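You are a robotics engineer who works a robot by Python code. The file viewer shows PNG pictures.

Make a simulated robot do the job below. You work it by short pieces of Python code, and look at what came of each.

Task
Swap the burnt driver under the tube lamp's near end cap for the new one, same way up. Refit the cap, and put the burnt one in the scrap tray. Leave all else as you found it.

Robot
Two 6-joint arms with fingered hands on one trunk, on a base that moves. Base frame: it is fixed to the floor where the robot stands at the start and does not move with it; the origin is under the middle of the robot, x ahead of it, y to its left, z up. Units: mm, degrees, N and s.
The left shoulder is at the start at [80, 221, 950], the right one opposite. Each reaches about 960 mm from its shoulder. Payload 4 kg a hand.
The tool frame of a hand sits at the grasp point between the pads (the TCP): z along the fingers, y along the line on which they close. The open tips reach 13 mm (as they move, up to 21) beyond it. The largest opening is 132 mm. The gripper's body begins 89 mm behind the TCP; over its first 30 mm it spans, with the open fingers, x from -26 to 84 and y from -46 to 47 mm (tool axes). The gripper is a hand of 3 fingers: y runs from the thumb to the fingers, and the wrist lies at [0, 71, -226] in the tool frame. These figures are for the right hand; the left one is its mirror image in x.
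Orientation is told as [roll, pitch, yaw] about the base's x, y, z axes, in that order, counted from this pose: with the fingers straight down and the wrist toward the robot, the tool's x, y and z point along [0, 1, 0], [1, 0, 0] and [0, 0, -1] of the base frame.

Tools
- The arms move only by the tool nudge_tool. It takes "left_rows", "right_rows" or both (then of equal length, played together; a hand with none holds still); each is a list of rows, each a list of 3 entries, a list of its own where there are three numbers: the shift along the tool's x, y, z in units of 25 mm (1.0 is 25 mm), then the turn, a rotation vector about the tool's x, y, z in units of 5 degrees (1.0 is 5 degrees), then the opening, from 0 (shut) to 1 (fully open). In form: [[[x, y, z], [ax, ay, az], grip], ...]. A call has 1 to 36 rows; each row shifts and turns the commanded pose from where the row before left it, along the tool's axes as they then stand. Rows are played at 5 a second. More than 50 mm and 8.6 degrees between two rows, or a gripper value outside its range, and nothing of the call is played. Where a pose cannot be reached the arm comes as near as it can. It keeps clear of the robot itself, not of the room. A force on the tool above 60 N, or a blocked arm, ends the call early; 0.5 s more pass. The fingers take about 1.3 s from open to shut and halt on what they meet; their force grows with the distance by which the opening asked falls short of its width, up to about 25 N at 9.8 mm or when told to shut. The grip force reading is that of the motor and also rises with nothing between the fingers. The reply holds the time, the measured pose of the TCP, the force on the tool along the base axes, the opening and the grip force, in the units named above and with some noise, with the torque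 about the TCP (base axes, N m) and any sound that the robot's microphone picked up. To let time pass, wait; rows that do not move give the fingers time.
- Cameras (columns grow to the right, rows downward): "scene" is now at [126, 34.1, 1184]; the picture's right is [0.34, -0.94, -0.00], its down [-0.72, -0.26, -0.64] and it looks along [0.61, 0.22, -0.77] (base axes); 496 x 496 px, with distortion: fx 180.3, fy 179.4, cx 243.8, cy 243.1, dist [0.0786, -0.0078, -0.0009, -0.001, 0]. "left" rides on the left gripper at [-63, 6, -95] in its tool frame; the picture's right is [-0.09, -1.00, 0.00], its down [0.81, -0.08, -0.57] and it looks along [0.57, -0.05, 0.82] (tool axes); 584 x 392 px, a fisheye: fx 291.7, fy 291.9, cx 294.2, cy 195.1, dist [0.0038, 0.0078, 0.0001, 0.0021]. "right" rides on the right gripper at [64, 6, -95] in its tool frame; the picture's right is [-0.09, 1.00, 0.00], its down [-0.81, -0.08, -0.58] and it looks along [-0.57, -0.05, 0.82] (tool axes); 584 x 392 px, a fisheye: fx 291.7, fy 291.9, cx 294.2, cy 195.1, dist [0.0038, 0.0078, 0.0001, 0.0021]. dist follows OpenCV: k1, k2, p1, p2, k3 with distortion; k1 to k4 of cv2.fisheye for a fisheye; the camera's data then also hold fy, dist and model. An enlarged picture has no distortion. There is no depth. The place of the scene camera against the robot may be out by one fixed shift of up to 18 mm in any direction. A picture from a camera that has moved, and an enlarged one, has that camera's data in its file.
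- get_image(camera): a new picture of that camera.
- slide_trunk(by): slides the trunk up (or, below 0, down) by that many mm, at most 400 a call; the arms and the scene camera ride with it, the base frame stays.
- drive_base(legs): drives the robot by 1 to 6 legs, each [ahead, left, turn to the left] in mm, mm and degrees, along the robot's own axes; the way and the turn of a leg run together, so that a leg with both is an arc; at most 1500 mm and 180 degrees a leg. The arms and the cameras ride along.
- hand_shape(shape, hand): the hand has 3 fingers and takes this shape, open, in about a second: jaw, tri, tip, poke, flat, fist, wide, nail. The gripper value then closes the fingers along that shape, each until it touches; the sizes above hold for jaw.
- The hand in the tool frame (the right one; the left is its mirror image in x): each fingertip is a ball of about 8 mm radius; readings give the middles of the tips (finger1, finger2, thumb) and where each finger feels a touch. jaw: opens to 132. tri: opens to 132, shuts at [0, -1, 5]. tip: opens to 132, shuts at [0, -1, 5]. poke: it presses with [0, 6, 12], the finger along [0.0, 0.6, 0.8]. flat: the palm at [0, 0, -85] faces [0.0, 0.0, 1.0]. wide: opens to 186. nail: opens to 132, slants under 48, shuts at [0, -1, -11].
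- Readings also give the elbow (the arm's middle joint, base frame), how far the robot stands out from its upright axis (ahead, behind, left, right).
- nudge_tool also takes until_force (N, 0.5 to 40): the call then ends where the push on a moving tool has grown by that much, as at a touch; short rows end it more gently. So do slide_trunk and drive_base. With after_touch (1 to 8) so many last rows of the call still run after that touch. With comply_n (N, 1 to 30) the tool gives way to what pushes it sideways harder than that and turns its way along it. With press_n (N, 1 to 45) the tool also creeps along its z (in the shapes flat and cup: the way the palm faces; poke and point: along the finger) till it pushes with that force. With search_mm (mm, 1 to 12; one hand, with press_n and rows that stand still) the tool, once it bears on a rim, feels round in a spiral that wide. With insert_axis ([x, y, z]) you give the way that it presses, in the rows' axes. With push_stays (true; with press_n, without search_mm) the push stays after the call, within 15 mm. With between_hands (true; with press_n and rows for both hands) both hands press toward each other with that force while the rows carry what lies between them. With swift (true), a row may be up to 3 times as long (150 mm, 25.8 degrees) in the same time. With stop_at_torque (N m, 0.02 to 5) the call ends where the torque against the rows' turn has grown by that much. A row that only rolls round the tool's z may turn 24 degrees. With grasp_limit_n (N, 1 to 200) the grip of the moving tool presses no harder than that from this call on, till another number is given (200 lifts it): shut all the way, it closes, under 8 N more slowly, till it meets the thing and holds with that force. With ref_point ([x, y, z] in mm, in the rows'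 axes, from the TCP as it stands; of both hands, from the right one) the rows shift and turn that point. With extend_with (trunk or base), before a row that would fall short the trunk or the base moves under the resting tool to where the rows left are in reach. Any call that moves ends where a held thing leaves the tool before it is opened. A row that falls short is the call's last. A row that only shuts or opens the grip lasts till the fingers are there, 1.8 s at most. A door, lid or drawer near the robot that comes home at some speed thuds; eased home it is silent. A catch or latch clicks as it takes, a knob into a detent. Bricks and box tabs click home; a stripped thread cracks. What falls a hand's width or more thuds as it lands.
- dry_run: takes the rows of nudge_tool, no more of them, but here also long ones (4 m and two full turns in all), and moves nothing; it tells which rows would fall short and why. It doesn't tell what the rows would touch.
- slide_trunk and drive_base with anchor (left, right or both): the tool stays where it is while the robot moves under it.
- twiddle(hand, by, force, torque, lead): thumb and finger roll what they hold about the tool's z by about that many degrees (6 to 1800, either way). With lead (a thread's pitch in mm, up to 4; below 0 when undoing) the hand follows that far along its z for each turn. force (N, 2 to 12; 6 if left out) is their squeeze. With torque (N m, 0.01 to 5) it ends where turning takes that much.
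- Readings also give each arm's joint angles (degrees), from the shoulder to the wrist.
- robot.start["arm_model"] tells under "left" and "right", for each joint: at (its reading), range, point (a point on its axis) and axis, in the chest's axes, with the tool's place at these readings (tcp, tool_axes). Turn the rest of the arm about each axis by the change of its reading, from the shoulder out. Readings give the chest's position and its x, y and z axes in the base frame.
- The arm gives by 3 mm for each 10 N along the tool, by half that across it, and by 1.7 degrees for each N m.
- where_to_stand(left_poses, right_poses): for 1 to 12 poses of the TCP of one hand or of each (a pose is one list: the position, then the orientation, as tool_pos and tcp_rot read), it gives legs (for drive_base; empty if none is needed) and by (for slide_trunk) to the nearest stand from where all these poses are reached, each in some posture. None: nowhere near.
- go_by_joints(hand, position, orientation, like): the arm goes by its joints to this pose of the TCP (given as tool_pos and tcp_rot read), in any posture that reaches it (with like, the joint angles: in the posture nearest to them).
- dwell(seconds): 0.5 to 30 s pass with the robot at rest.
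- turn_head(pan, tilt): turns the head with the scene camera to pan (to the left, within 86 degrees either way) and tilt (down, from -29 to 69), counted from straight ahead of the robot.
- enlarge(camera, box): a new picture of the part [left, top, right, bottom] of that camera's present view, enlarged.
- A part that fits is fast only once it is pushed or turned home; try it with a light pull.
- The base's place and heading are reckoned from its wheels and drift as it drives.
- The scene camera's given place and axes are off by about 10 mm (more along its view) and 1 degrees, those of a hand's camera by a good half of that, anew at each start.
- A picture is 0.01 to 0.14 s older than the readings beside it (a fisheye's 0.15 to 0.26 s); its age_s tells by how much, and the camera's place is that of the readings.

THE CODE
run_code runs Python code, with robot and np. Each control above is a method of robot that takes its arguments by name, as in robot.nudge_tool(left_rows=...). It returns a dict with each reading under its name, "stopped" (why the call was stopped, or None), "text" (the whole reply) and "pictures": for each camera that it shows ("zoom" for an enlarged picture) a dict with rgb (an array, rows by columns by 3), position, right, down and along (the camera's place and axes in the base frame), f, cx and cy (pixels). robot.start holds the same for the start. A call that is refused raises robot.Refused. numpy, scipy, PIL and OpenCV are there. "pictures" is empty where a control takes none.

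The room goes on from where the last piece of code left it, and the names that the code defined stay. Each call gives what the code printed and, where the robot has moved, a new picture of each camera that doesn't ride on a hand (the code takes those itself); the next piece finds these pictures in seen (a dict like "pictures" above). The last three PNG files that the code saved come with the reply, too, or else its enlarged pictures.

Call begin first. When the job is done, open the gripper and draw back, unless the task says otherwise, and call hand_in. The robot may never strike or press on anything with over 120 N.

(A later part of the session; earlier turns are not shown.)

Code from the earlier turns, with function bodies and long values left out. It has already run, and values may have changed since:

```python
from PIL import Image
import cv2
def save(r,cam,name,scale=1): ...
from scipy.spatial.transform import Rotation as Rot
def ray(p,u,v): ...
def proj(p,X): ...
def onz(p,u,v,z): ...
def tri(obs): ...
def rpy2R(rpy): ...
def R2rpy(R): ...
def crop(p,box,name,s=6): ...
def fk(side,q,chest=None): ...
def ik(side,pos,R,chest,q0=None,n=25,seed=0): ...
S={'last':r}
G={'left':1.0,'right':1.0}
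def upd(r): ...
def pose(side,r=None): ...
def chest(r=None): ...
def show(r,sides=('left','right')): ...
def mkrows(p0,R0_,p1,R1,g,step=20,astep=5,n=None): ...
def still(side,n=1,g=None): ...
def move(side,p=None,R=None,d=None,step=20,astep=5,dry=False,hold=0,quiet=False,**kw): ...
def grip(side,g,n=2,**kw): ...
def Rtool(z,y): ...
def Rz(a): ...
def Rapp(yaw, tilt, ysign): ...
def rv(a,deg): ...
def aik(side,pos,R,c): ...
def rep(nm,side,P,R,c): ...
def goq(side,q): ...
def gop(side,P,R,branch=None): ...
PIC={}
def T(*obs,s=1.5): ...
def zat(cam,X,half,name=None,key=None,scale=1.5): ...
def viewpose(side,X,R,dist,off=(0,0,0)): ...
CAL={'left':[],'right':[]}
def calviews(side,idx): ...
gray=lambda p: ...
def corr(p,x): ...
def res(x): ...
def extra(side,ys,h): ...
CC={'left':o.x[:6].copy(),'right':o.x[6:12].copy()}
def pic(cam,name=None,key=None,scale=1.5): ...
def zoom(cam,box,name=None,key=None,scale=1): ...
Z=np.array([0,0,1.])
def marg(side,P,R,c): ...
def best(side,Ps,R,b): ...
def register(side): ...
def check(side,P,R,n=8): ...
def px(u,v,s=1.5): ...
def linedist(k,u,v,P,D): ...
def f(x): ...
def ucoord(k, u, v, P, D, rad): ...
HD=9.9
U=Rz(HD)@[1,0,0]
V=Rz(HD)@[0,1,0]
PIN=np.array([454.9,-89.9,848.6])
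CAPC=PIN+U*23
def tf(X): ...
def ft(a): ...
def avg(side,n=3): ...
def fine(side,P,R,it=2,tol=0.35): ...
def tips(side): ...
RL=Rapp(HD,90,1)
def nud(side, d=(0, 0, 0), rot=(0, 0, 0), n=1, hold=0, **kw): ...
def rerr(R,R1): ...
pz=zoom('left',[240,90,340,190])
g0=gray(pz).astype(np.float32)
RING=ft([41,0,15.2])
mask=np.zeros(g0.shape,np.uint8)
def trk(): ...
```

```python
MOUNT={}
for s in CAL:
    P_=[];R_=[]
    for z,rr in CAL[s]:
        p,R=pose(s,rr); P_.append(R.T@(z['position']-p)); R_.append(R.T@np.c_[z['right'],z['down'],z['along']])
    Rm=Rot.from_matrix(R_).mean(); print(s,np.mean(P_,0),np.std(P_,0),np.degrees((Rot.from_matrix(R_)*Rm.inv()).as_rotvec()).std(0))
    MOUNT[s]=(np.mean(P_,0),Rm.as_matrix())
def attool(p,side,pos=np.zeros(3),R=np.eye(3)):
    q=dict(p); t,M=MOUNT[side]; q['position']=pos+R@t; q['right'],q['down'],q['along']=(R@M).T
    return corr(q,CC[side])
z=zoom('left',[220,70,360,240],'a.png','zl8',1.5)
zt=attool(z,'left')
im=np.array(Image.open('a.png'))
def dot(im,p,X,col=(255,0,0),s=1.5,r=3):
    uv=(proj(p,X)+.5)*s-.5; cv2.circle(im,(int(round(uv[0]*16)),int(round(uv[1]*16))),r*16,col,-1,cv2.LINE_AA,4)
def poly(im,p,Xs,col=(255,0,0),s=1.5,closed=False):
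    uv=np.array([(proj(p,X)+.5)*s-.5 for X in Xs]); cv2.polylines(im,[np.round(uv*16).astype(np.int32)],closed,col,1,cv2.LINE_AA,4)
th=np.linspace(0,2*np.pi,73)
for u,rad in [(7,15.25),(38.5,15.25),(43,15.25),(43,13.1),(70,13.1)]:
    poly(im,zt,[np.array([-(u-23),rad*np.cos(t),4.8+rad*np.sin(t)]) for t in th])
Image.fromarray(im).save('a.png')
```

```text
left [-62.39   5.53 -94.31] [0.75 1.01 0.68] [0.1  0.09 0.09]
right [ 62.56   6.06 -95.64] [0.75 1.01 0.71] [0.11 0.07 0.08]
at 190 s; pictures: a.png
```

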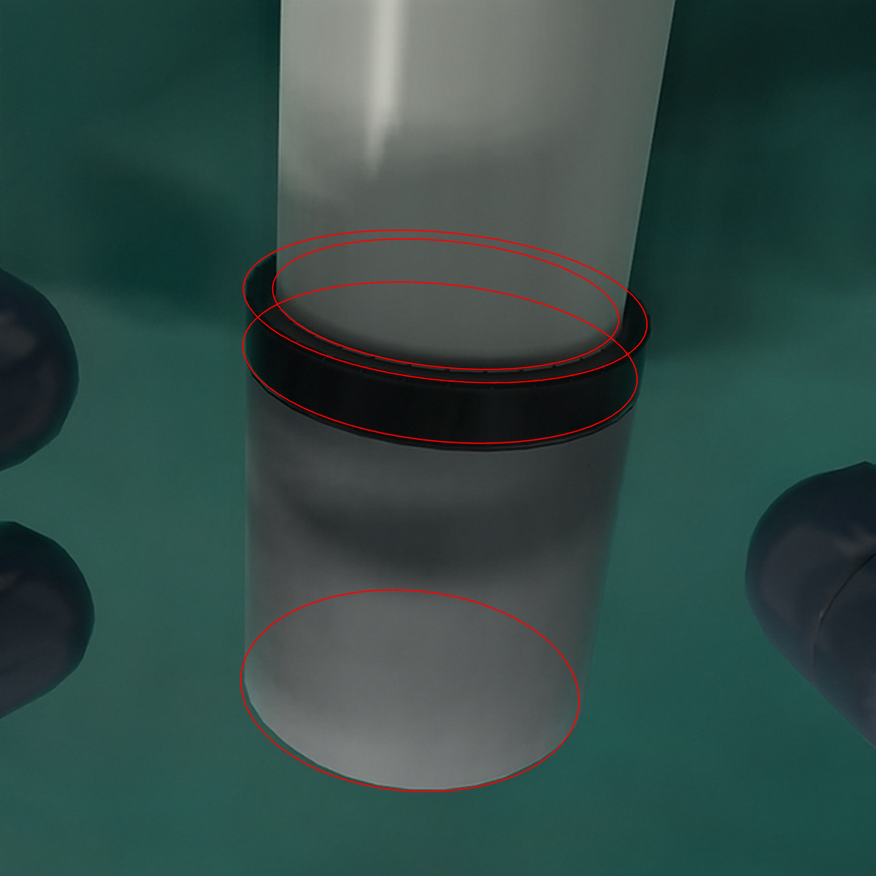

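```python
r=grip('left',36/132,2)
r=grip('left',0.0,3,grasp_limit_n=22)
print(r['left_fingertips'])
robot.dwell(seconds=0.5)
zoom('left',[220,70,360,240],'a.png','zl9',1.5); zoom('right',[170,245,330,392],'b.png','zr5',1.5);
```

```text
t 192.1 stopped: None base [27.3, 80.7, 14.8] chest [31.3, 78.7, 1497.6]
  left [478.2, -84.2, 854.2] [0.3, -0.4, 99.8] F [0.2, 0.5, 0.7] T [0.02, 0.01, 0.03] w 36.3 gf 0.0 q [-53.3, 26.8, 0.0, 52.7, 32.5, -52.6, 124.3] elb [206.6, 183.9, 1179.5]
   > left_mean force: [-0.02, -0.03, 0.29]
   > right_mean force: [0.0, -0.06, 0.23]
   > left joints allow a turn about the tool's z of: [50.0, -30.0]
t 193.5 stopped: None base [27.3, 80.7, 14.8] chest [31.5, 78.5, 1497.6]
  left [478.2, -84.5, 853.9] [0.3, -0.4, 99.8] F [1.0, -1.8, 0.4] T [0.0, -0.02, 0.01] w 26.5 gf 21.8 q [-53.3, 26.8, 0.0, 52.6, 32.6, -52.6, 124.2] elb [206.6, 183.9, 1179.5]
   > left_mean force: [0.1, -0.73, -0.12]
   > left_touch: [[-12.0, 14.6, 2.8], [12.1, 14.3, 3.3], [-0.6, -14.9, 1.9]]
   > right_mean force: [0.22, 0.04, -0.19]
   > left joints allow a turn about the tool's z of: [50.0, -30.0]
[[-11.7, 20.7, 5.2], [11.8, 19.8, 4.7], [-0.5, -20.6, 3.6]]
at 194 s; pictures: scene, a.png, b.png
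```

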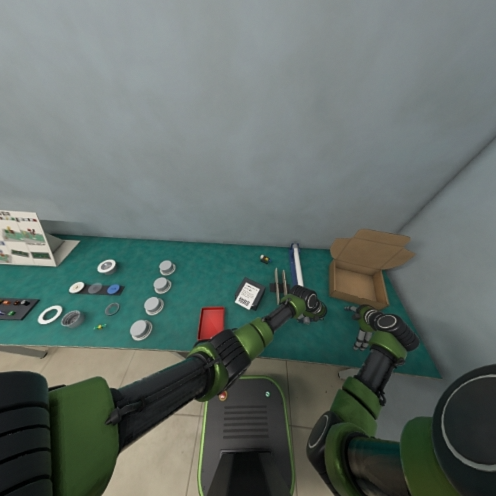

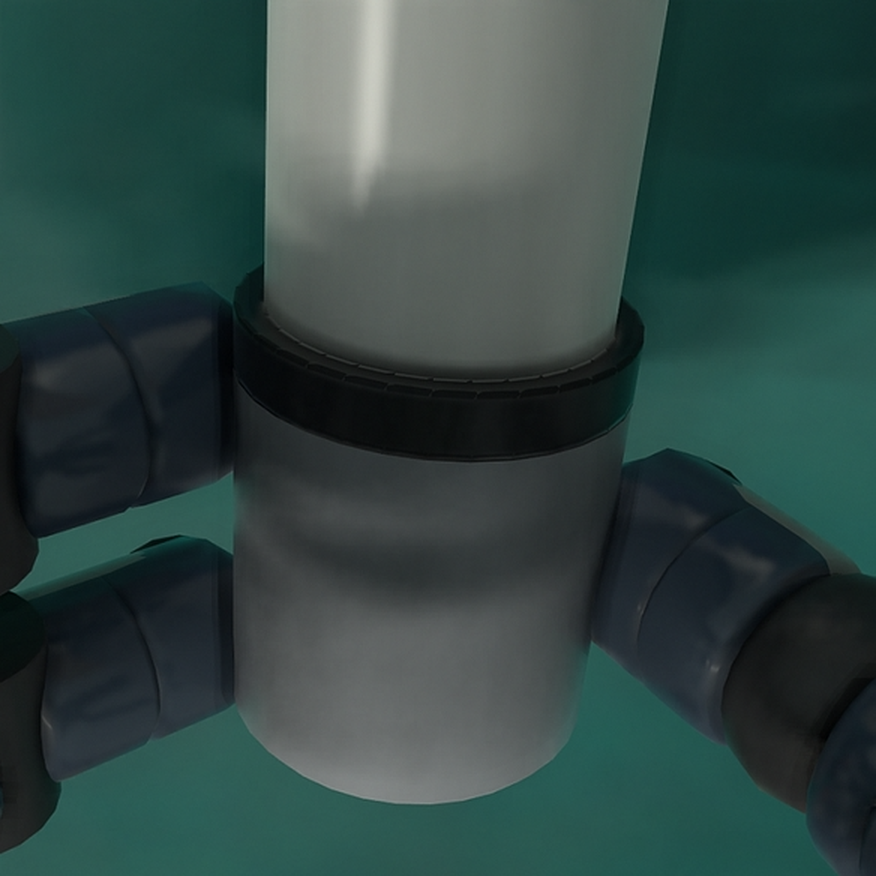

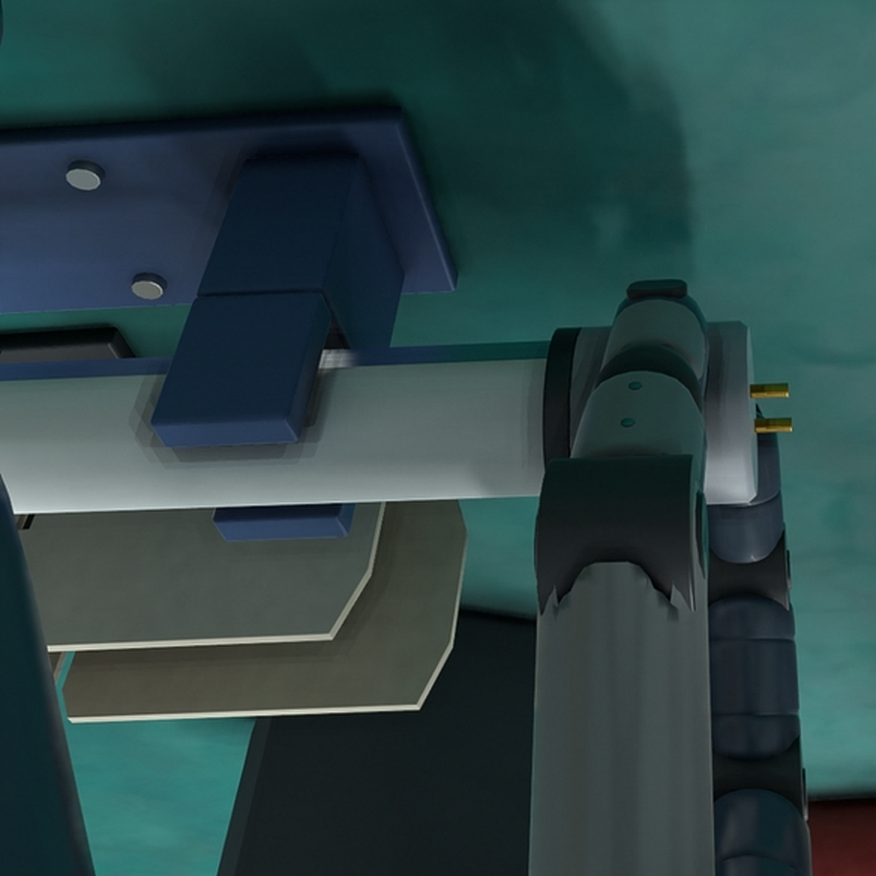

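```python
B=np.c_[U,V,Z]
ref_far=zoom('right',[0,240,70,310],'c.png','far0',1)
LOG={'left':np.zeros(3),'right':np.zeros(3)}
def nudT(side,Rt,d=(0,0,0),n=1,hold=2,tag='',**kw):
    # shift d in the tube frame, using the known commanded orientation Rt
    dw=Rt.T@(B@np.array(d,float))/25/n
    rows=[[dw.tolist(),[0,0,0],float(G[side])] for _ in range(n)]+still(side,hold)
    r=upd(robot.nudge_tool(**{side+'_rows':rows},**kw)); LOG[side]=LOG[side]+np.array(d,float)
    F=np.array(r.get(side+'_mean force',r[side+'_ft_force']))
    extra=[l for l in r['text'].split('\n') if any(w in l for w in ('sound','heard','click','stop','reach','slid','slip','felt','sank','went'))]
    print(tag,'cum',LOG[side],'pos',tf(r[side+'_tool_pos']),'F',B.T@F,'T',B.T@np.array(r[side+'_wrist_torque']),'w',r[side+'_grip_width'],r['stopped'] or '',extra or '')
    return r
for i in range(4):
    r=nudT('left',RL,(-1.5,0,0),hold=3)
    if abs(np.array(r['left_ft_force'])@U)>22: break
print(r['text'])
zoom('left',[220,70,360,240],'a.png','zl10',1.5); zoom('right',[170,245,330,392],'b.png','zr6',1.5);
z=zoom('right',[0,240,70,310]); Image.fromarray(np.hstack([ref_far['rgb'],z['rgb']])).save('c.png')
```

```text
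cum [-1.5  0.   0. ] pos [23.27  1.32  5.4 ] F [ 2.6  -1.74 -0.27] T [ 0.   -0.03 -0.03] w 26.6  
 cum [-3.  0.  0.] pos [22.65 -0.5   4.6 ] F [ 4.59 -2.35 -0.07] T [-0.02  0.01 -0.04] w 26.6  
 cum [-4.5  0.   0. ] pos [17.97  0.62  5.3 ] F [ 0.31 -1.59  0.17] T [ 0.01  0.03 -0.01] w 26.6  ['heard: pop']
 cum [-6.  0.  0.] pos [17.3   0.23  5.9 ] F [ 0.45 -0.91 -0.07] T [0. 0. 0.] w 26.6  
t: 197.6
left_tool_pos: [471.9, -86.7, 854.5]
left_tcp_rot: [0.2, -0.3, 99.8]
left_ft_force: [0.9, 0.5, -0.5]
left_mean force: [0.6, -0.82, -0.07]
left_wrist_torque: [0.0, 0.0, 0.0]
left_grip_width: 26.6
left_gripper_force: 22.0
left_shape: jaw
left_fingertips: [[-11.7, 20.7, 5.2], [11.8, 19.8, 4.7], [-0.5, -20.6, 3.6]]
left_touch: [[-12.5, 15.0, 2.8], [11.9, 15.1, 2.6], [0.2, -14.8, 2.0]]
left_joint angles: [-53.8, 25.8, 0.0, 54.3, 32.1, -52.8, 125.2]
left_elbow: [203.0, 190.4, 1176.2]
right_tool_pos: [481.2, -258.7, 892.1]
right_tcp_rot: [0.1, 0.1, -170.2]
right_ft_force: [0.6, -0.6, 0.1]
right_mean force: [-0.28, -0.02, 0.28]
right_wrist_torque: [0.01, 0.0, -0.02]
right_grip_width: 132.0
right_gripper_force: 0.1
right_shape: jaw
right_fingertips: [[11.7, 74.4, 6.0], [-12.2, 73.8, 6.4], [-0.6, -75.7, 3.8]]
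right_joint angles: [47.2, -13.5, 0.0, 108.6, 28.2, -65.7, 132.9]
right_elbow: [117.5, -85.7, 1120.9]
left joints allow a turn about the tool's z of: [50.0, -30.0]
trunk travel left (down, up): [-751.0, 89.0]
robot x, y, heading: [27.3, 80.7, 14.8]
stands out: [477.0, 290.0, 319.0, 533.0]
chest position: [31.2, 77.7, 1499.6]
chest axes: [[0.9662, 0.2577, -0.0015], [-0.2577, 0.9662, 0.0015], [0.0019, -0.0011, 1.0]]
head pan, tilt: [0.1, 50.0]
at 198 s; pictures: scene, a.png, b.png, c.png
```

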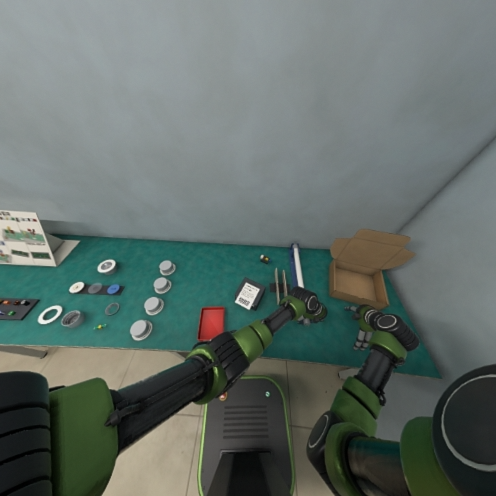

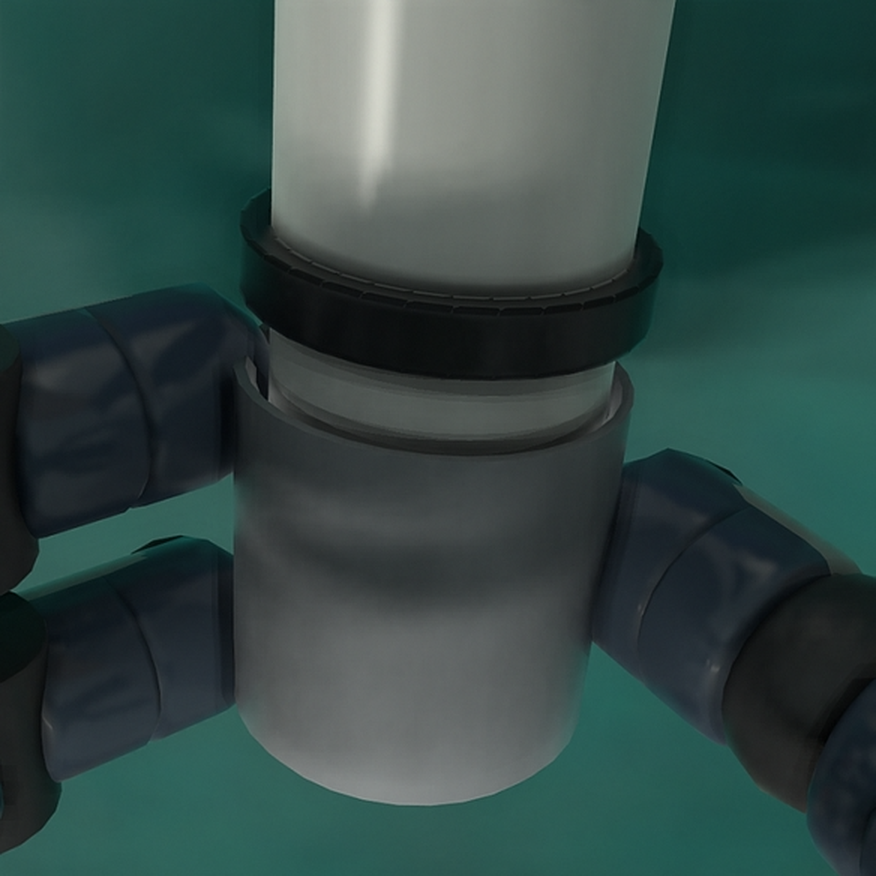

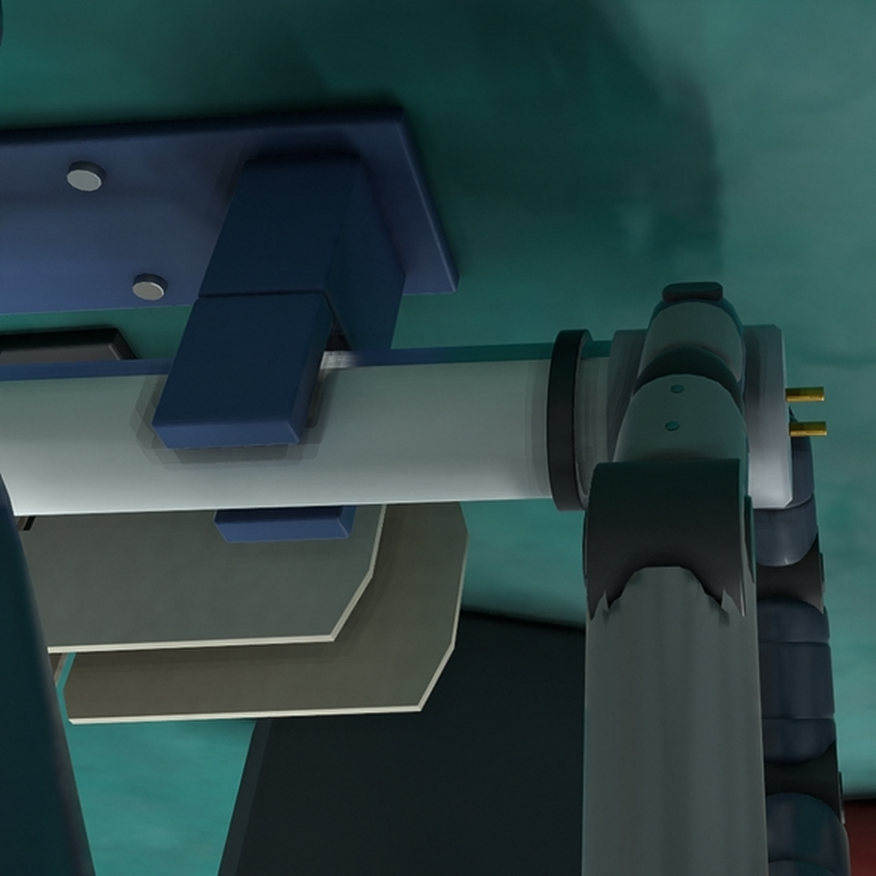

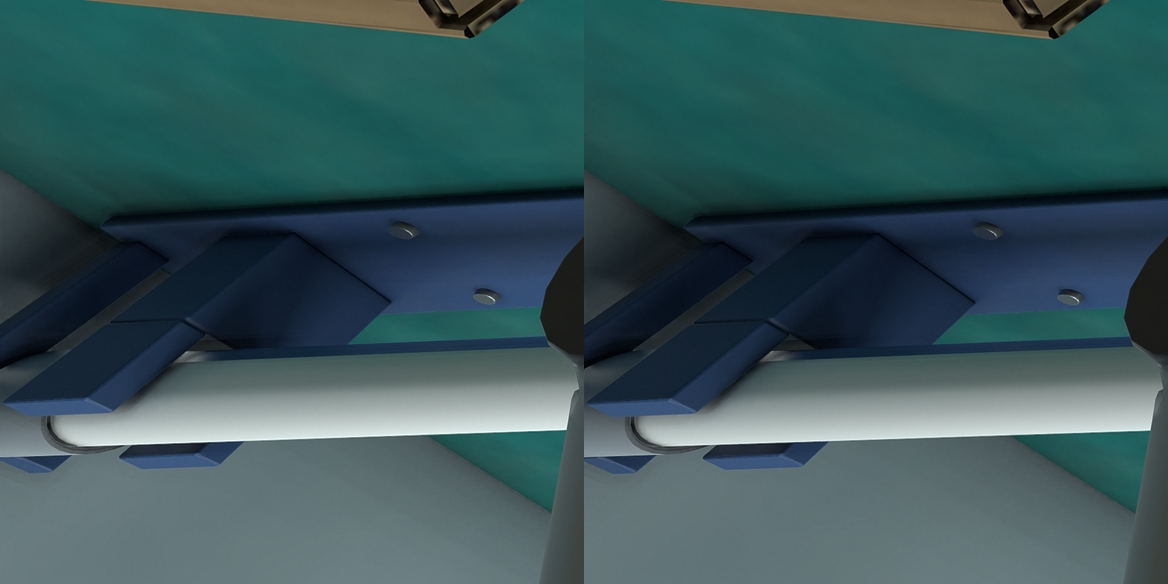

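```python
for i in range(4):
    r=nudT('left',RL,(-4,0,0),n=2,hold=3)
zoom('left',[220,40,360,240],None,'zl11')
robot.dwell(seconds=0.5)
zoom('left',[200,40,400,240],'c.png','zl11',1.5)
for i in range(3):
    r=nudT('left',RL,(-8,0,0),n=3,hold=3)
robot.dwell(seconds=0.5)
zoom('left',[190,20,410,240],'a.png','zl12',1.5); zoom('right',[240,270,362,392],'b.png','zr7',1.5);
```

```text
cum [-10.   0.   0.] pos [12.12  0.22  4.5 ] F [ 0.53 -1.45  0.2 ] T [0.   0.02 0.03] w 27.2  
 cum [-14.   0.   0.] pos [9.51 1.59 6.3 ] F [-0.07 -0.11  0.07] T [0. 0. 0.] w 26.8  
 cum [-18.   0.   0.] pos [5.18 0.62 5.  ] F [ 0.06 -0.   -0.08] T [-0.04 -0.02 -0.02] w 26.8  
 cum [-22.   0.   0.] pos [0.5  0.52 4.9 ] F [-0.4   0.14 -0.2 ] T [ 0.01 -0.01 -0.02] w 26.8  
 cum [-30.   0.   0.] pos [-7.65  0.93  5.1 ] F [-0.18 -0.03 -0.14] T [0. 0. 0.] w 26.8  
 cum [-38.   0.   0.] pos [-15.44  -0.05   5.  ] F [-0.68  0.14  0.19] T [0.   0.   0.01] w 26.8  
 cum [-46.   0.   0.] pos [-23.25  -0.     6.  ] F [-0.14  0.24 -0.18] T [ 0.   -0.04  0.01] w 26.8
at 207 s; pictures: scene, c.png, a.png, b.png
```

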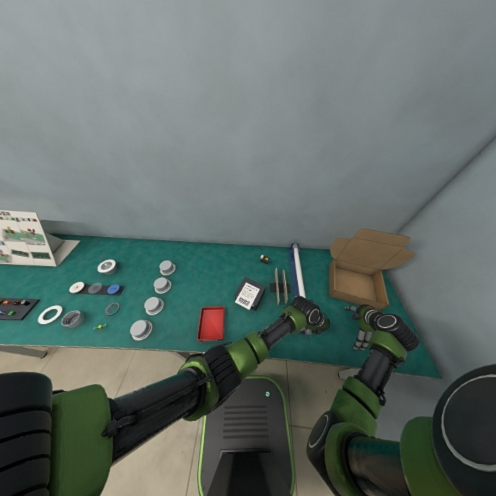

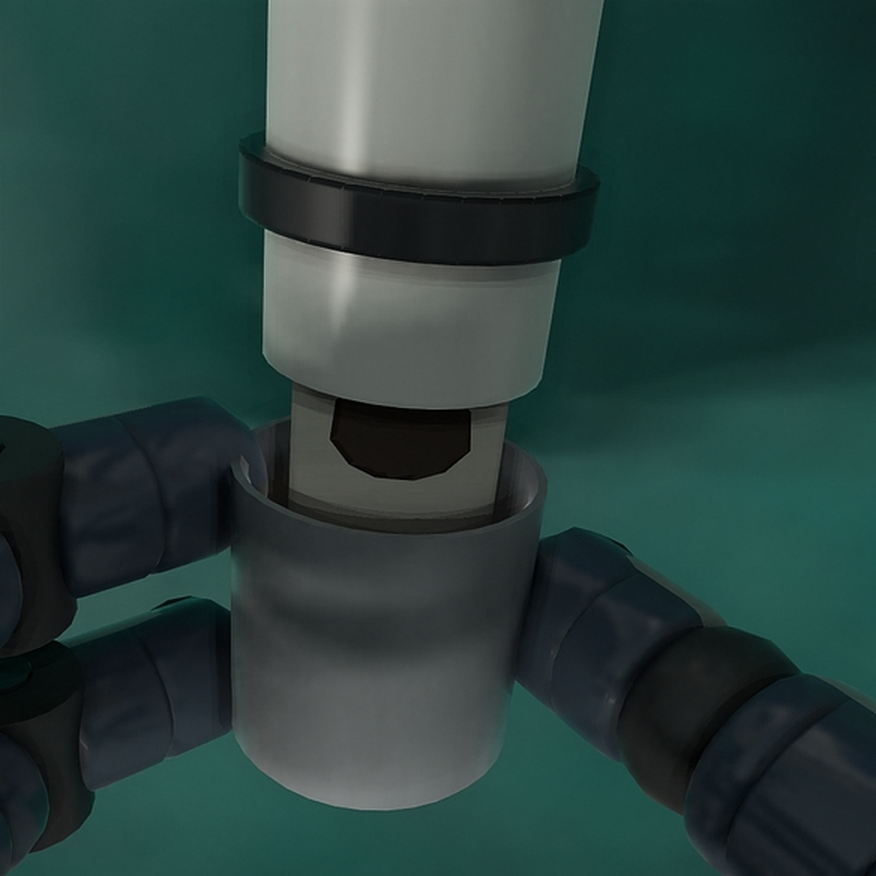

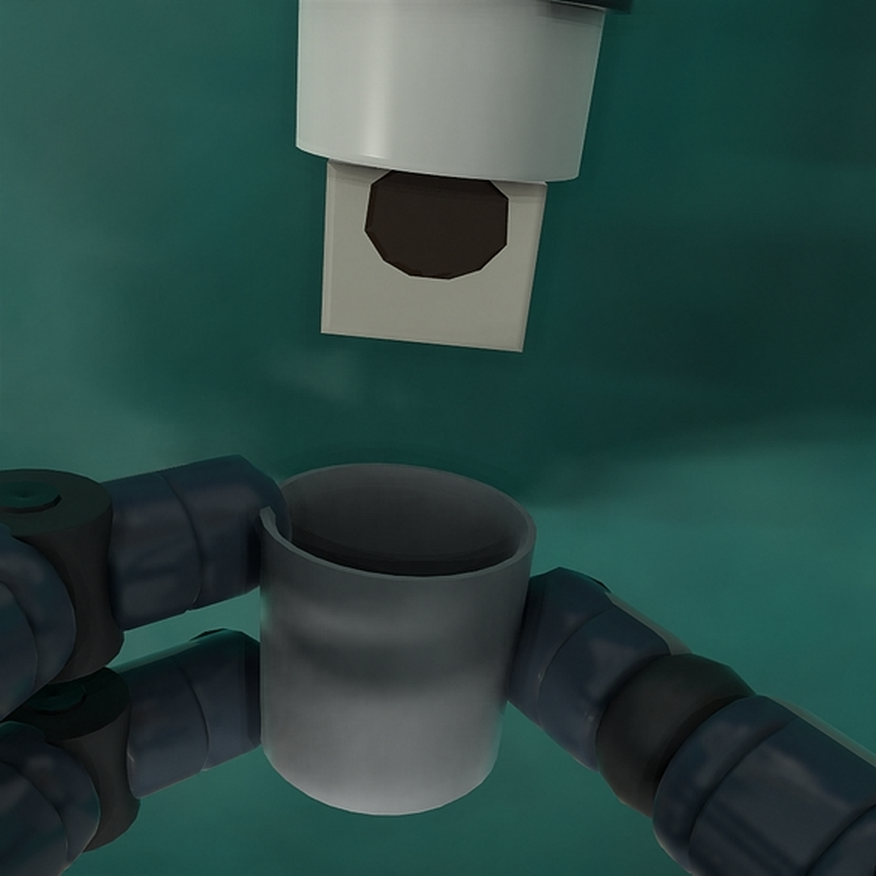

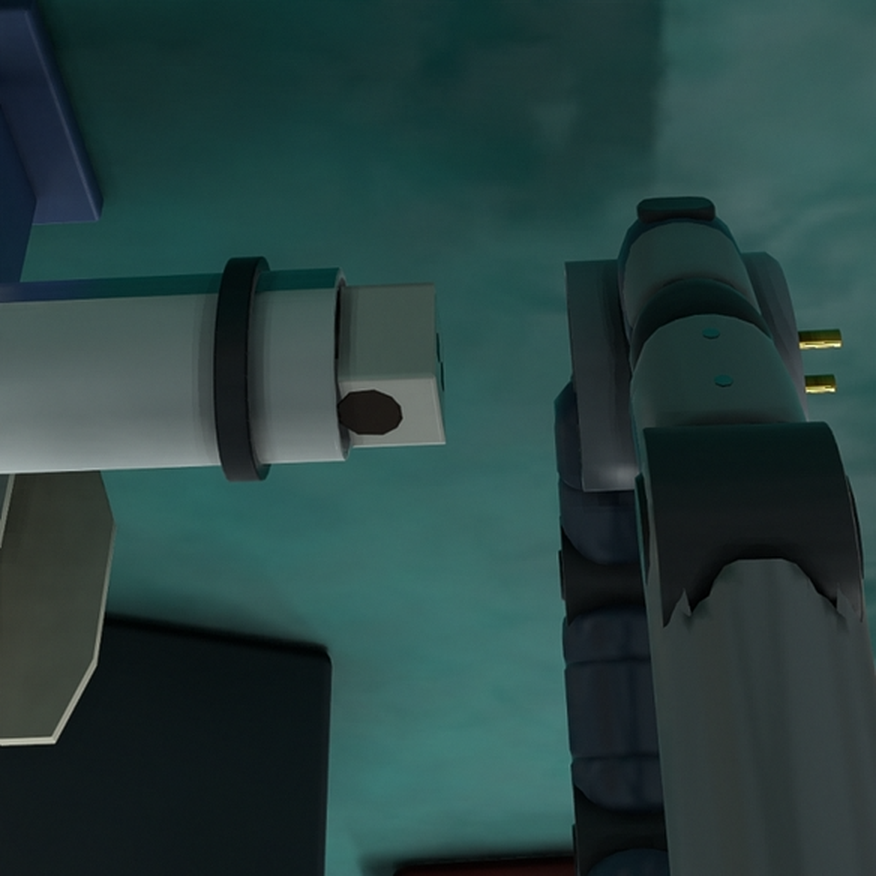

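```python
for n,a,b in [('top out R',(523,352),(436,376)),('top out L',(321,333),(445,443)),('top in R',(547,184),(338,379))]:
    X,e=T(('zl12',*a),('zr7',*b)); print(n,tf(X),e)
# right-camera only, on the plane v=-9.5
def onplane(k,u,v,axis,val):
    o_,d=ray(PIC[k],*px(u,v)); o_=tf(o_); d=B.T@d; return o_+d*(val-o_[axis])/d[axis]
for uv in [(436,376),(433,284),(338,379),(343,287)]: print(onplane('zr7',*uv,1,-9.5))
for h,t in [(60,90),(80,90),(100,90),(120,90),(140,90)]:
    for P in (ft([0,150,60]),ft([-60,140,60])):
        rep((h,t),'left',P,Rapp(h,t,1),chest())
for h in (HD,HD-21.5):
    rep('R','right',ft([10,0,5]),Rapp(h,90,-1),chest()); rep('R','right',ft([-80,0,5]),Rapp(h,90,-1),chest())
```

```text
top out R [11.88 -9.24  7.56] [0.58, 0.58]
top out L [11.93 10.09  7.42] [0.46, 0.46]
top in R [26.11 -9.09  7.37] [0.61, 0.61]
[11.3  -9.5   7.88]
[11.54 -9.5  -6.21]
[25.44 -9.5   7.7 ]
[25.17 -9.5  -6.41]
   (60, 90) [([-49, 1, 0, 97, 177, 58, 5], -13), ([-49, 1, 0, 97, -3, -58, -175], -3)] elb [  84.  288. 1126.]
   (60, 90) [([-57, -4, 0, 102, 171, 59, 14], -7), ([-57, -4, 0, 102, -9, -59, -166], 6)] elb [  56.  305. 1123.]
   (80, 90) [([-53, 2, 0, 96, 160, 63, 32], 4), ([-53, 2, 0, 96, -20, -63, -148], 24)] elb [  88.  281. 1127.]
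   (80, 90) [([-61, -3, 0, 101, 156, 66, 40], 8), ([-61, -3, 0, 101, -24, -66, -140], 32)] elb [  63.  297. 1124.]
   (100, 90) [([-56, 4, 0, 93, 149, 72, 54], 15), ([-56, 4, 0, 93, -31, -72, -126], 43)] elb [  98.  270. 1129.]
   (100, 90) [([-63, 0, 0, 98, 146, 77, 60], 18), ([-63, 0, 0, 98, -34, -77, -120], 38)] elb [  74.  283. 1125.]
   (120, 90) [([-57, 7, 0, 89, 142, 84, 72], 22), ([-57, 7, 0, 89, -38, -84, -108], 31)] elb [ 113.  254. 1133.]
   (120, 90) [([-65, 3, 0, 94, 141, 89, 78], 23), ([-65, 3, 0, 94, -39, -89, -102], 26)] elb [  88.  265. 1128.]
   (140, 90) [([-58, 11, 0, 84, 140, 96, 89], 19), ([-58, 11, 0, 84, -40, -96, -91], 19)] elb [ 130.  237. 1140.]
   (140, 90) [([-65, 7, 0, 89, 140, 101, 93], 14), ([-65, 7, 0, 89, -40, -101, -87], 14)] elb [ 104.  246. 1133.]
   R [([23, -10, 0, 98, -142, 100, -104], 15), ([23, -10, 0, 98, 38, -100, 76], 15)] elb [ 139. -112. 1123.]
   R [([29, -22, 0, 109, -143, 103, -111], 12), ([29, -22, 0, 109, 37, -103, 69], 12)] elb [  60.  -89. 1138.]
   R [([23, -13, 0, 102, -140, 87, -88], 24), ([23, -13, 0, 102, 40, -87, 92], 28)] elb [ 113. -108. 1126.]
   R [([31, -26, 0, 111, -140, 89, -97], 24), ([31, -26, 0, 111, 40, -89, 83], 26)] elb [  38.  -79. 1146.]
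at 207 s; pictures: none, as the robot has not moved
```

```python
pl=pic('left','a.png','l13'); plt_=attool(pl,'left')
def obs_search(side,campos,target,n=4000,regions=((130,450,25,100),(190,350,250,365)),seed=0,zmin=885,branch=-1):
    rng=np.random.default_rng(seed); out=[]; pt=attool(pl,side)
    q0=np.array(S['last'][side+'_joint angles']); d=np.array(target)-campos; d/=np.linalg.norm(d)
    for i in range(n):
        x0,x1,y0,y1=regions[rng.integers(len(regions))]; u,v=rng.uniform(x0,x1),rng.uniform(y0,y1)
        o_,dt=ray(pt,u,v)
        ax=np.cross(dt,d); R=rv(d,rng.uniform(-180,180))@rv(ax,np.degrees(np.arccos(dt@d)))
        P=campos-R@o_
        m,q=marg(side,P,R,chest())
        if q is None or abs(q[6]-q0[6])>120: continue
        pts=np.array([P+R@np.array(t) for t in [(0,0,20),(0,65,-40),(0,-65,-40),(0,71,-226),(0,0,-130)]])
        if pts[:,2].min()<zmin: continue
        out.append((m,P,R,q,(round(u),round(v)),np.array([tf(x) for x in pts])[:,1].min()))
    out.sort(key=lambda t:-t[0]); return out
MOUTH=ft([25.6,0,0])
for cp in ([-40,210,125],[10,220,125]):
    out=obs_search('left',ft(cp),MOUTH,n=2500)
    print(cp)
    for m,P,R,q,uv,vm in out[:6]: print(round(m),tf(P),R2rpy(R),q.round(),uv,round(vm))
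```

```text
[-40, 210, 125]
48 [-52.13 111.91  68.61] [ 17.7   38.78 152.47] [-52. -18.   0.  99.  84.  -4. 110.] (358, 94) 100
47 [-54.08 115.91  62.58] [ 11.72  39.36 145.39] [-52. -19.   0.  99.  89.  -7. 100.] (369, 96) 104
47 [-82.21 127.67  58.75] [ 10.25  36.98 126.7 ] [-42. -19.   0. 100.  81. -34. 101.] (414, 31) 106
47 [-76.34 128.3   54.63] [  0.06  41.73 116.75] [-41. -19.   0.  97.  92. -37.  81.] (392, 29) 107
47 [-77.41 117.5   70.3 ] [ 19.11  38.81 138.68] [-44. -19.   0. 100.  88. -27. 103.] (391, 34) 104
47 [-53.12 119.1   57.83] [  4.21  41.61 137.05] [-51. -19.   0.  97. 107. -10.  74.] (370, 96) 103
[10, 220, 125]
55 [-36.07 131.58  70.17] [  0.99  53.28 109.4 ] [-28. -11.   0.  86. 103. -60.  71.] (327, 40) 116
55 [-36.07 133.63  66.99] [  1.19  50.85 109.91] [-29. -11.   0.  87. 100. -59.  73.] (339, 43) 118
55 [-34.41 129.56  72.12] [  3.    53.76 112.74] [-29. -11.   0.  86. 105. -58.  71.] (322, 44) 114
55 [-46.17 142.71  63.2 ] [ 10.94  40.79 116.42] [-29. -11.   0.  92.  86. -57.  93.] (391, 34) 122
55 [-36.19 131.67  70.11] [  3.79  51.87 112.75] [-29. -11.   0.  87. 102. -58.  74.] (333, 42) 116
54 [-40.58 143.24  57.94] [  4.92  41.16 112.86] [-30. -12.   0.  92.  86. -55.  88.] (389, 48) 122
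at 207 s; pictures: a.png
```

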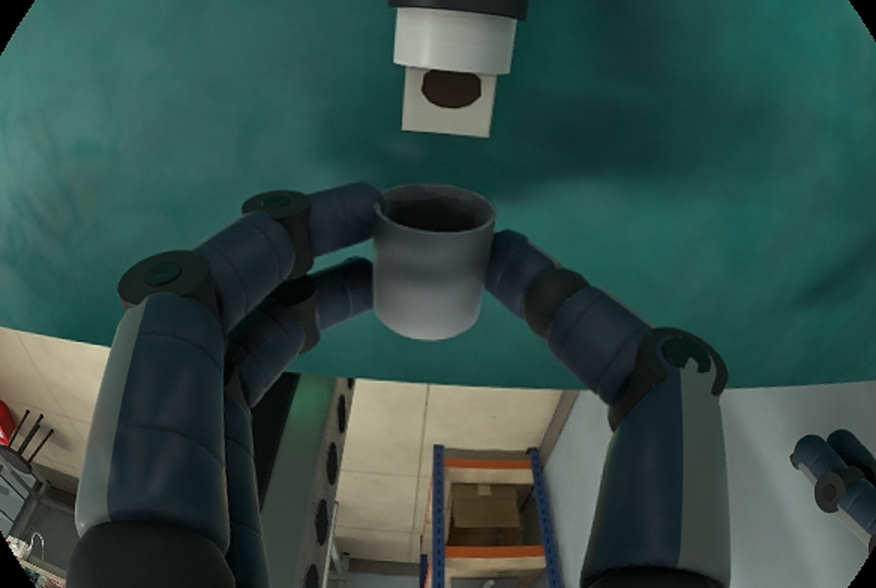

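```python
r=nudT('left',RL,(-10,0,0),n=2,hold=0)
r=nudT('left',RL,(0,0,75),n=5,hold=0)
OBSL=ft([-36,135,72]); ROL=rpy2R([1,53,109.4])
check('left',OBSL,ROL)
r=move('left',p=OBSL,R=ROL,step=15,astep=4)
HP=HD-21.5; RP=Rapp(HP,90,-1)
# point midway between thumb tip and front fingertip, in the tool frame
PT=np.array([6.0,-0.3,4.7])
GP=ft([17.0,0.3,0.8])
G['right']=36/132
r=move('right',d=[0,0,50])
check('right',GP-RP@PT+Z*60,RP)
r=move('right',p=GP-RP@PT+Z*60,R=RP,step=15,astep=6,hold=2)
print(r['right_fingertips'])
robot.dwell(seconds=0.5)
pic('left','a.png','l14'); pic('right','b.png','r14'); zat('left',MOUTH,40,'c.png','zl14');
```

```text
cum [-56.   0.   0.] pos [-33.27   0.73   5.  ] F [-0.03  0.41 -0.3 ] T [ 0.03 -0.04  0.  ] w 26.8  
 cum [-56.   0.  75.] pos [-33.42  -0.16  81.3 ] F [-0.04 -0.81  0.4 ] T [-0.02 -0.02  0.02] w 26.8  
margins [33, 38, 45, 54, 53, 54, 56, 54] [-28. -11.   0.  86. 102. -61.  71.]
t 213.8 stopped: None base [27.3, 80.7, 14.8] chest [29.9, 79.5, 1498.3]
  left [395.9, 37.6, 919.8] [1.2, 52.8, 109.7] F [-0.2, 0.1, -0.6] T [-0.01, 0.02, -0.01] w 26.6 gf 22.3 q [-28.3, -11.4, 0.0, 86.9, 102.2, -59.8, 72.0] elb [10.6, 320.9, 1123.2]
   > left_touch: [[-11.6, 14.2, 2.7], [12.5, 14.6, 3.9], [0.2, -14.4, 2.1]]
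   > left joints allow a turn about the tool's z of: [280.0, -50.0]
t 215.0 stopped: None base [27.3, 80.7, 14.8] chest [29.9, 79.6, 1498.3]
  right [481.5, -259.1, 940.8] [0.2, 0.1, -170.7] F [0.2, -0.1, -0.1] T [0.0, -0.02, 0.02] w 61.8 gf 0.0 q [47.1, -13.2, 0.0, 116.7, 26.4, -72.9, 137.6] elb [122.1, -88.9, 1126.6]
   > left_touch: [[-11.1, 13.8, 2.5], [12.2, 14.6, 2.9], [0.3, -15.5, 1.9]]
   > right joints allow a turn about the tool's z of: [20.0, -60.0]
margins [31, 30, 30, 31, 30, 27, 24, 20] [ 23. -14.   0. 112.  40. -95.  98.]
t 218.3 stopped: None base [27.3, 80.7, 14.8] chest [30.0, 79.9, 1498.3]
  right [464.7, -85.7, 914.2] [-0.1, -0.3, -101.5] F [0.3, 0.1, -0.4] T [0.0, 0.01, -0.02] w 34.7 gf 0.0 q [23.0, -13.8, 0.0, 112.8, 39.8, -94.8, 98.4] elb [110.8, -105.8, 1125.2]
   > left_mean force: [0.3, 0.53, -0.33]
   > left_touch: [[-12.1, 14.0, 3.1], [11.9, 14.2, 2.6], [0.2, -15.1, 2.8]]
   > right_mean force: [-0.03, 0.48, -0.13]
   > right joints allow a turn about the tool's z of: [60.0, -30.0]
[[12.4, 26.1, 4.7], [-12.0, 25.7, 5.7], [-0.2, -26.8, 4.7]]
at 219 s; pictures: scene, a.png, b.png, c.png
```

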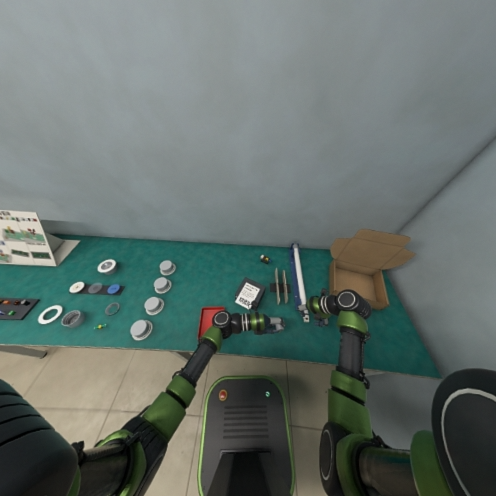

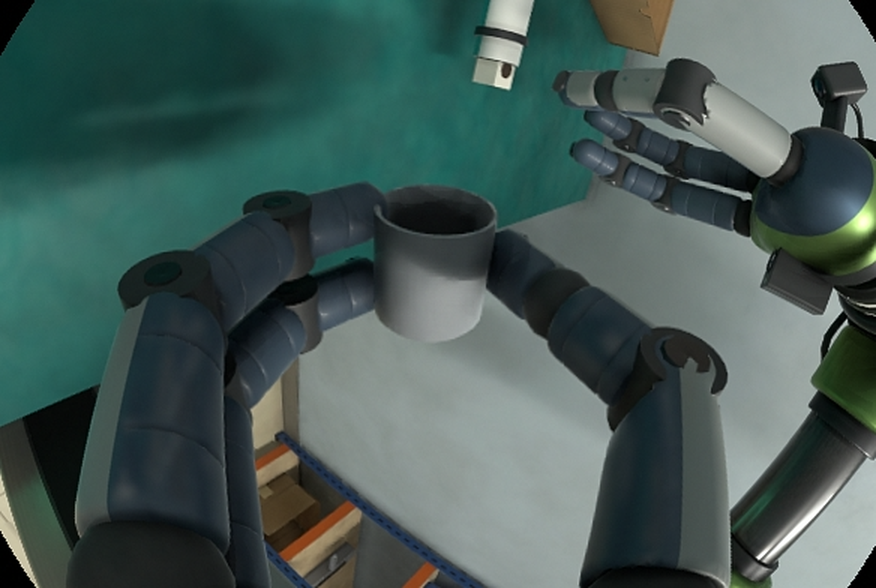

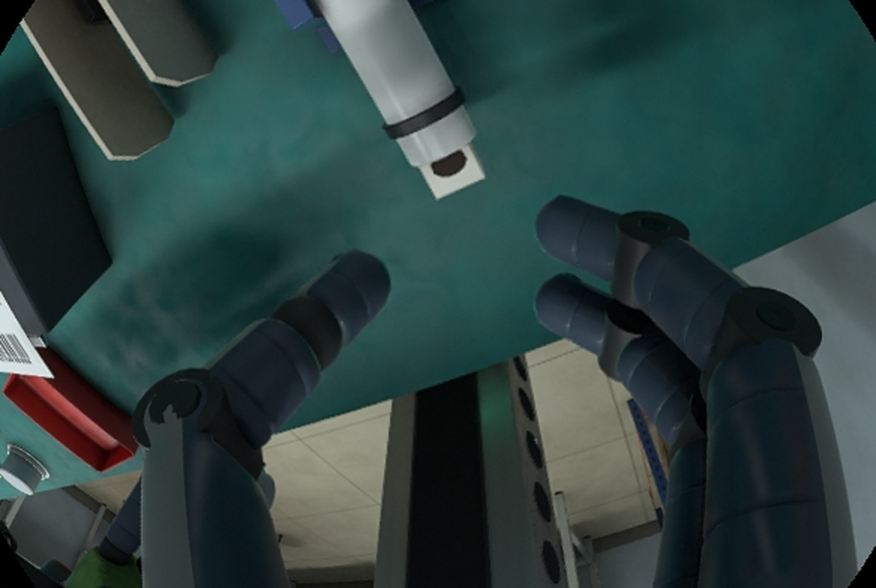

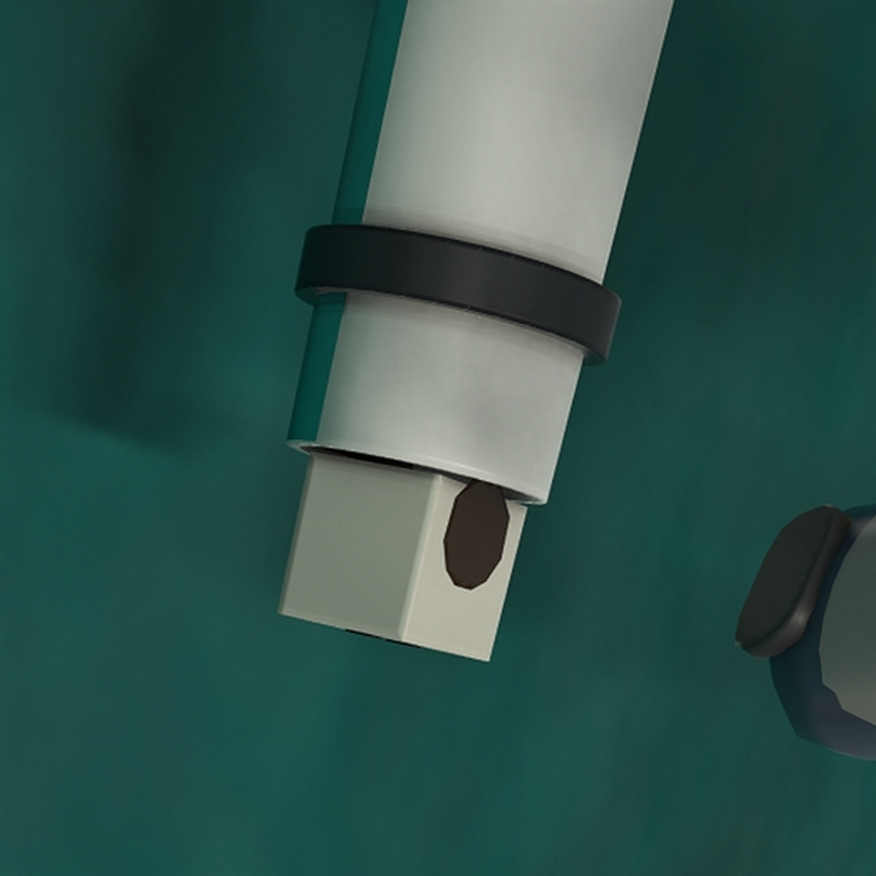

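```python
r=move('right',p=GP-RP@PT+Z*20,R=RP,step=10,quiet=True)
r=nudT('right',RP,(0,0,-20),n=4,until_force=4)
robot.dwell(seconds=0.5)
def boxpts(u0,u1,v,z0,z1,v0=0):
    return [np.array([u,v0+s*v,z]) for z in (z1,z0) for u,s in ((u0,1),(u0,-1),(u1,-1),(u1,1))]
def overlay(key,name,fn):
    p=PIC[key]; im=np.array(Image.fromarray(p['rgb']).resize((int(p['rgb'].shape[1]*1.5),int(p['rgb'].shape[0]*1.5)),Image.LANCZOS)); fn(im,p); Image.fromarray(im).save(name)
zoom('right',[215,70,395,250],None,'zr15')
def fn(im,p):
    pt=attool(p,'right',GP-RP@PT,RP)
    poly(im,pt,[ft(x) for x in boxpts(11.6,25.7,9.6,-6.4,7.6,0.3)[:4]],closed=True)
    poly(im,pt,[ft([25.6,13.1*np.cos(t),13.1*np.sin(t)]) for t in th[:37]])
    for t in S['last']['right_fingertips']: dot(im,pt,GP-RP@PT+RP@np.array(t),(255,255,0))
overlay('zr15','a.png',fn)
zat('left',MOUTH,50,'b.png','zl15'); print([tf(t) for t in tips('right')])
```

```text
cum [  0.   0. -20.] pos [11.59  2.44  6.6 ] F [-0.02  0.46 -0.2 ] T [0.02 0.02 0.03] w 34.7  
[array([ 13.61, -26.38,   1.9 ]), array([ -8.96, -17.11,   0.9 ]), array([21.19, 27.47,  1.9 ])]
at 222 s; pictures: scene, a.png, b.png
```

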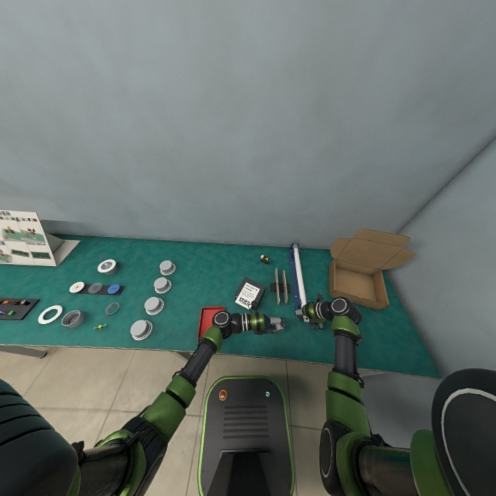

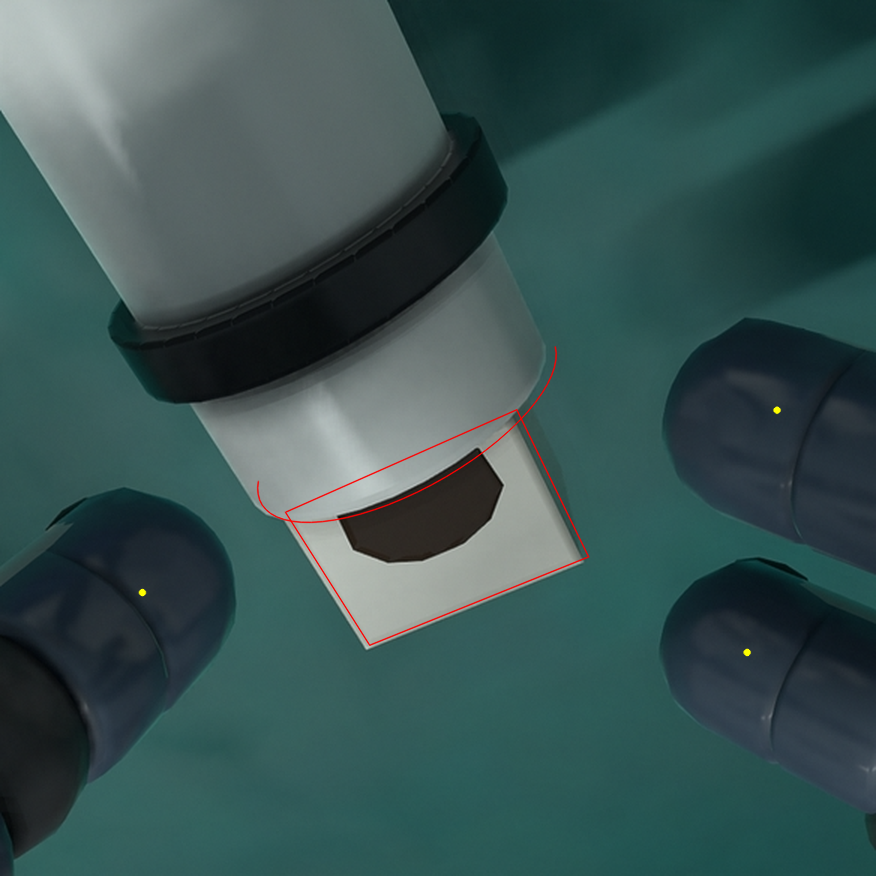

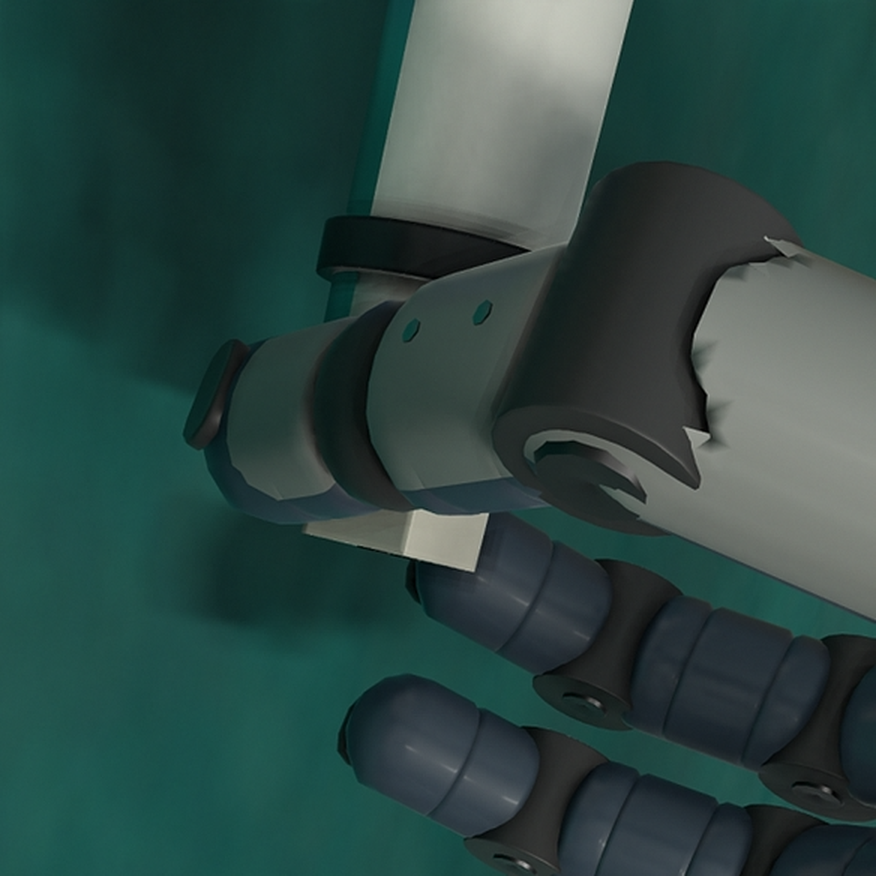

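```python
r=grip('right',22/132,2,grasp_limit_n=12)
r=grip('right',0.0,3,grasp_limit_n=12)
print(r['right_fingertips'])
robot.dwell(seconds=0.5)
zoom('right',[215,70,395,250],'a.png','zr16',1.5); zat('left',MOUTH,50,'b.png','zl16');
```

```text
t 223.2 stopped: None base [27.3, 80.7, 14.8] chest [29.9, 79.8, 1498.3]
  right [465.8, -85.5, 855.2] [0.0, 0.0, -101.5] F [-0.1, -0.2, 0.0] T [0.01, 0.01, -0.01] w 21.5 gf 0.0 q [23.2, -13.4, 0.0, 102.4, 40.0, -87.0, 91.8] elb [114.8, -105.6, 1123.3]
   > left_mean force: [-0.17, -0.15, -0.16]
   > left_touch: [[-11.9, 14.5, 2.6], [11.1, 13.6, 3.0], [0.4, -15.5, 2.3]]
   > right_mean force: [-0.01, -0.1, 0.09]
   > right joints allow a turn about the tool's z of: [60.0, -50.0]
t 224.7 stopped: None base [27.3, 80.7, 14.8] chest [29.9, 79.8, 1498.3]
  right [465.8, -85.4, 855.2] [0.0, 0.0, -101.5] F [-0.2, 0.3, -0.5] T [0.0, -0.01, -0.01] w 9.6 gf 12.1 q [23.2, -13.4, 0.0, 102.4, 40.0, -87.0, 91.8] elb [114.8, -105.6, 1123.3]
   > left_mean force: [-0.18, -0.07, -0.41]
   > left_touch: [[-12.2, 14.0, 2.8], [11.1, 13.7, 2.5], [0.3, -14.7, 1.6]]
   > right_mean force: [-0.04, 0.01, 0.08]
   > right_touch: [[9.3, 11.6, 4.6], -, [3.4, -6.7, 3.8]]
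   > right joints allow a turn about the tool's z of: [60.0, -50.0]
[[12.7, 15.3, 6.4], [-11.4, -0.1, 0.8], [0.0, -12.4, 2.5]]
at 225 s; pictures: scene, a.png, b.png
```

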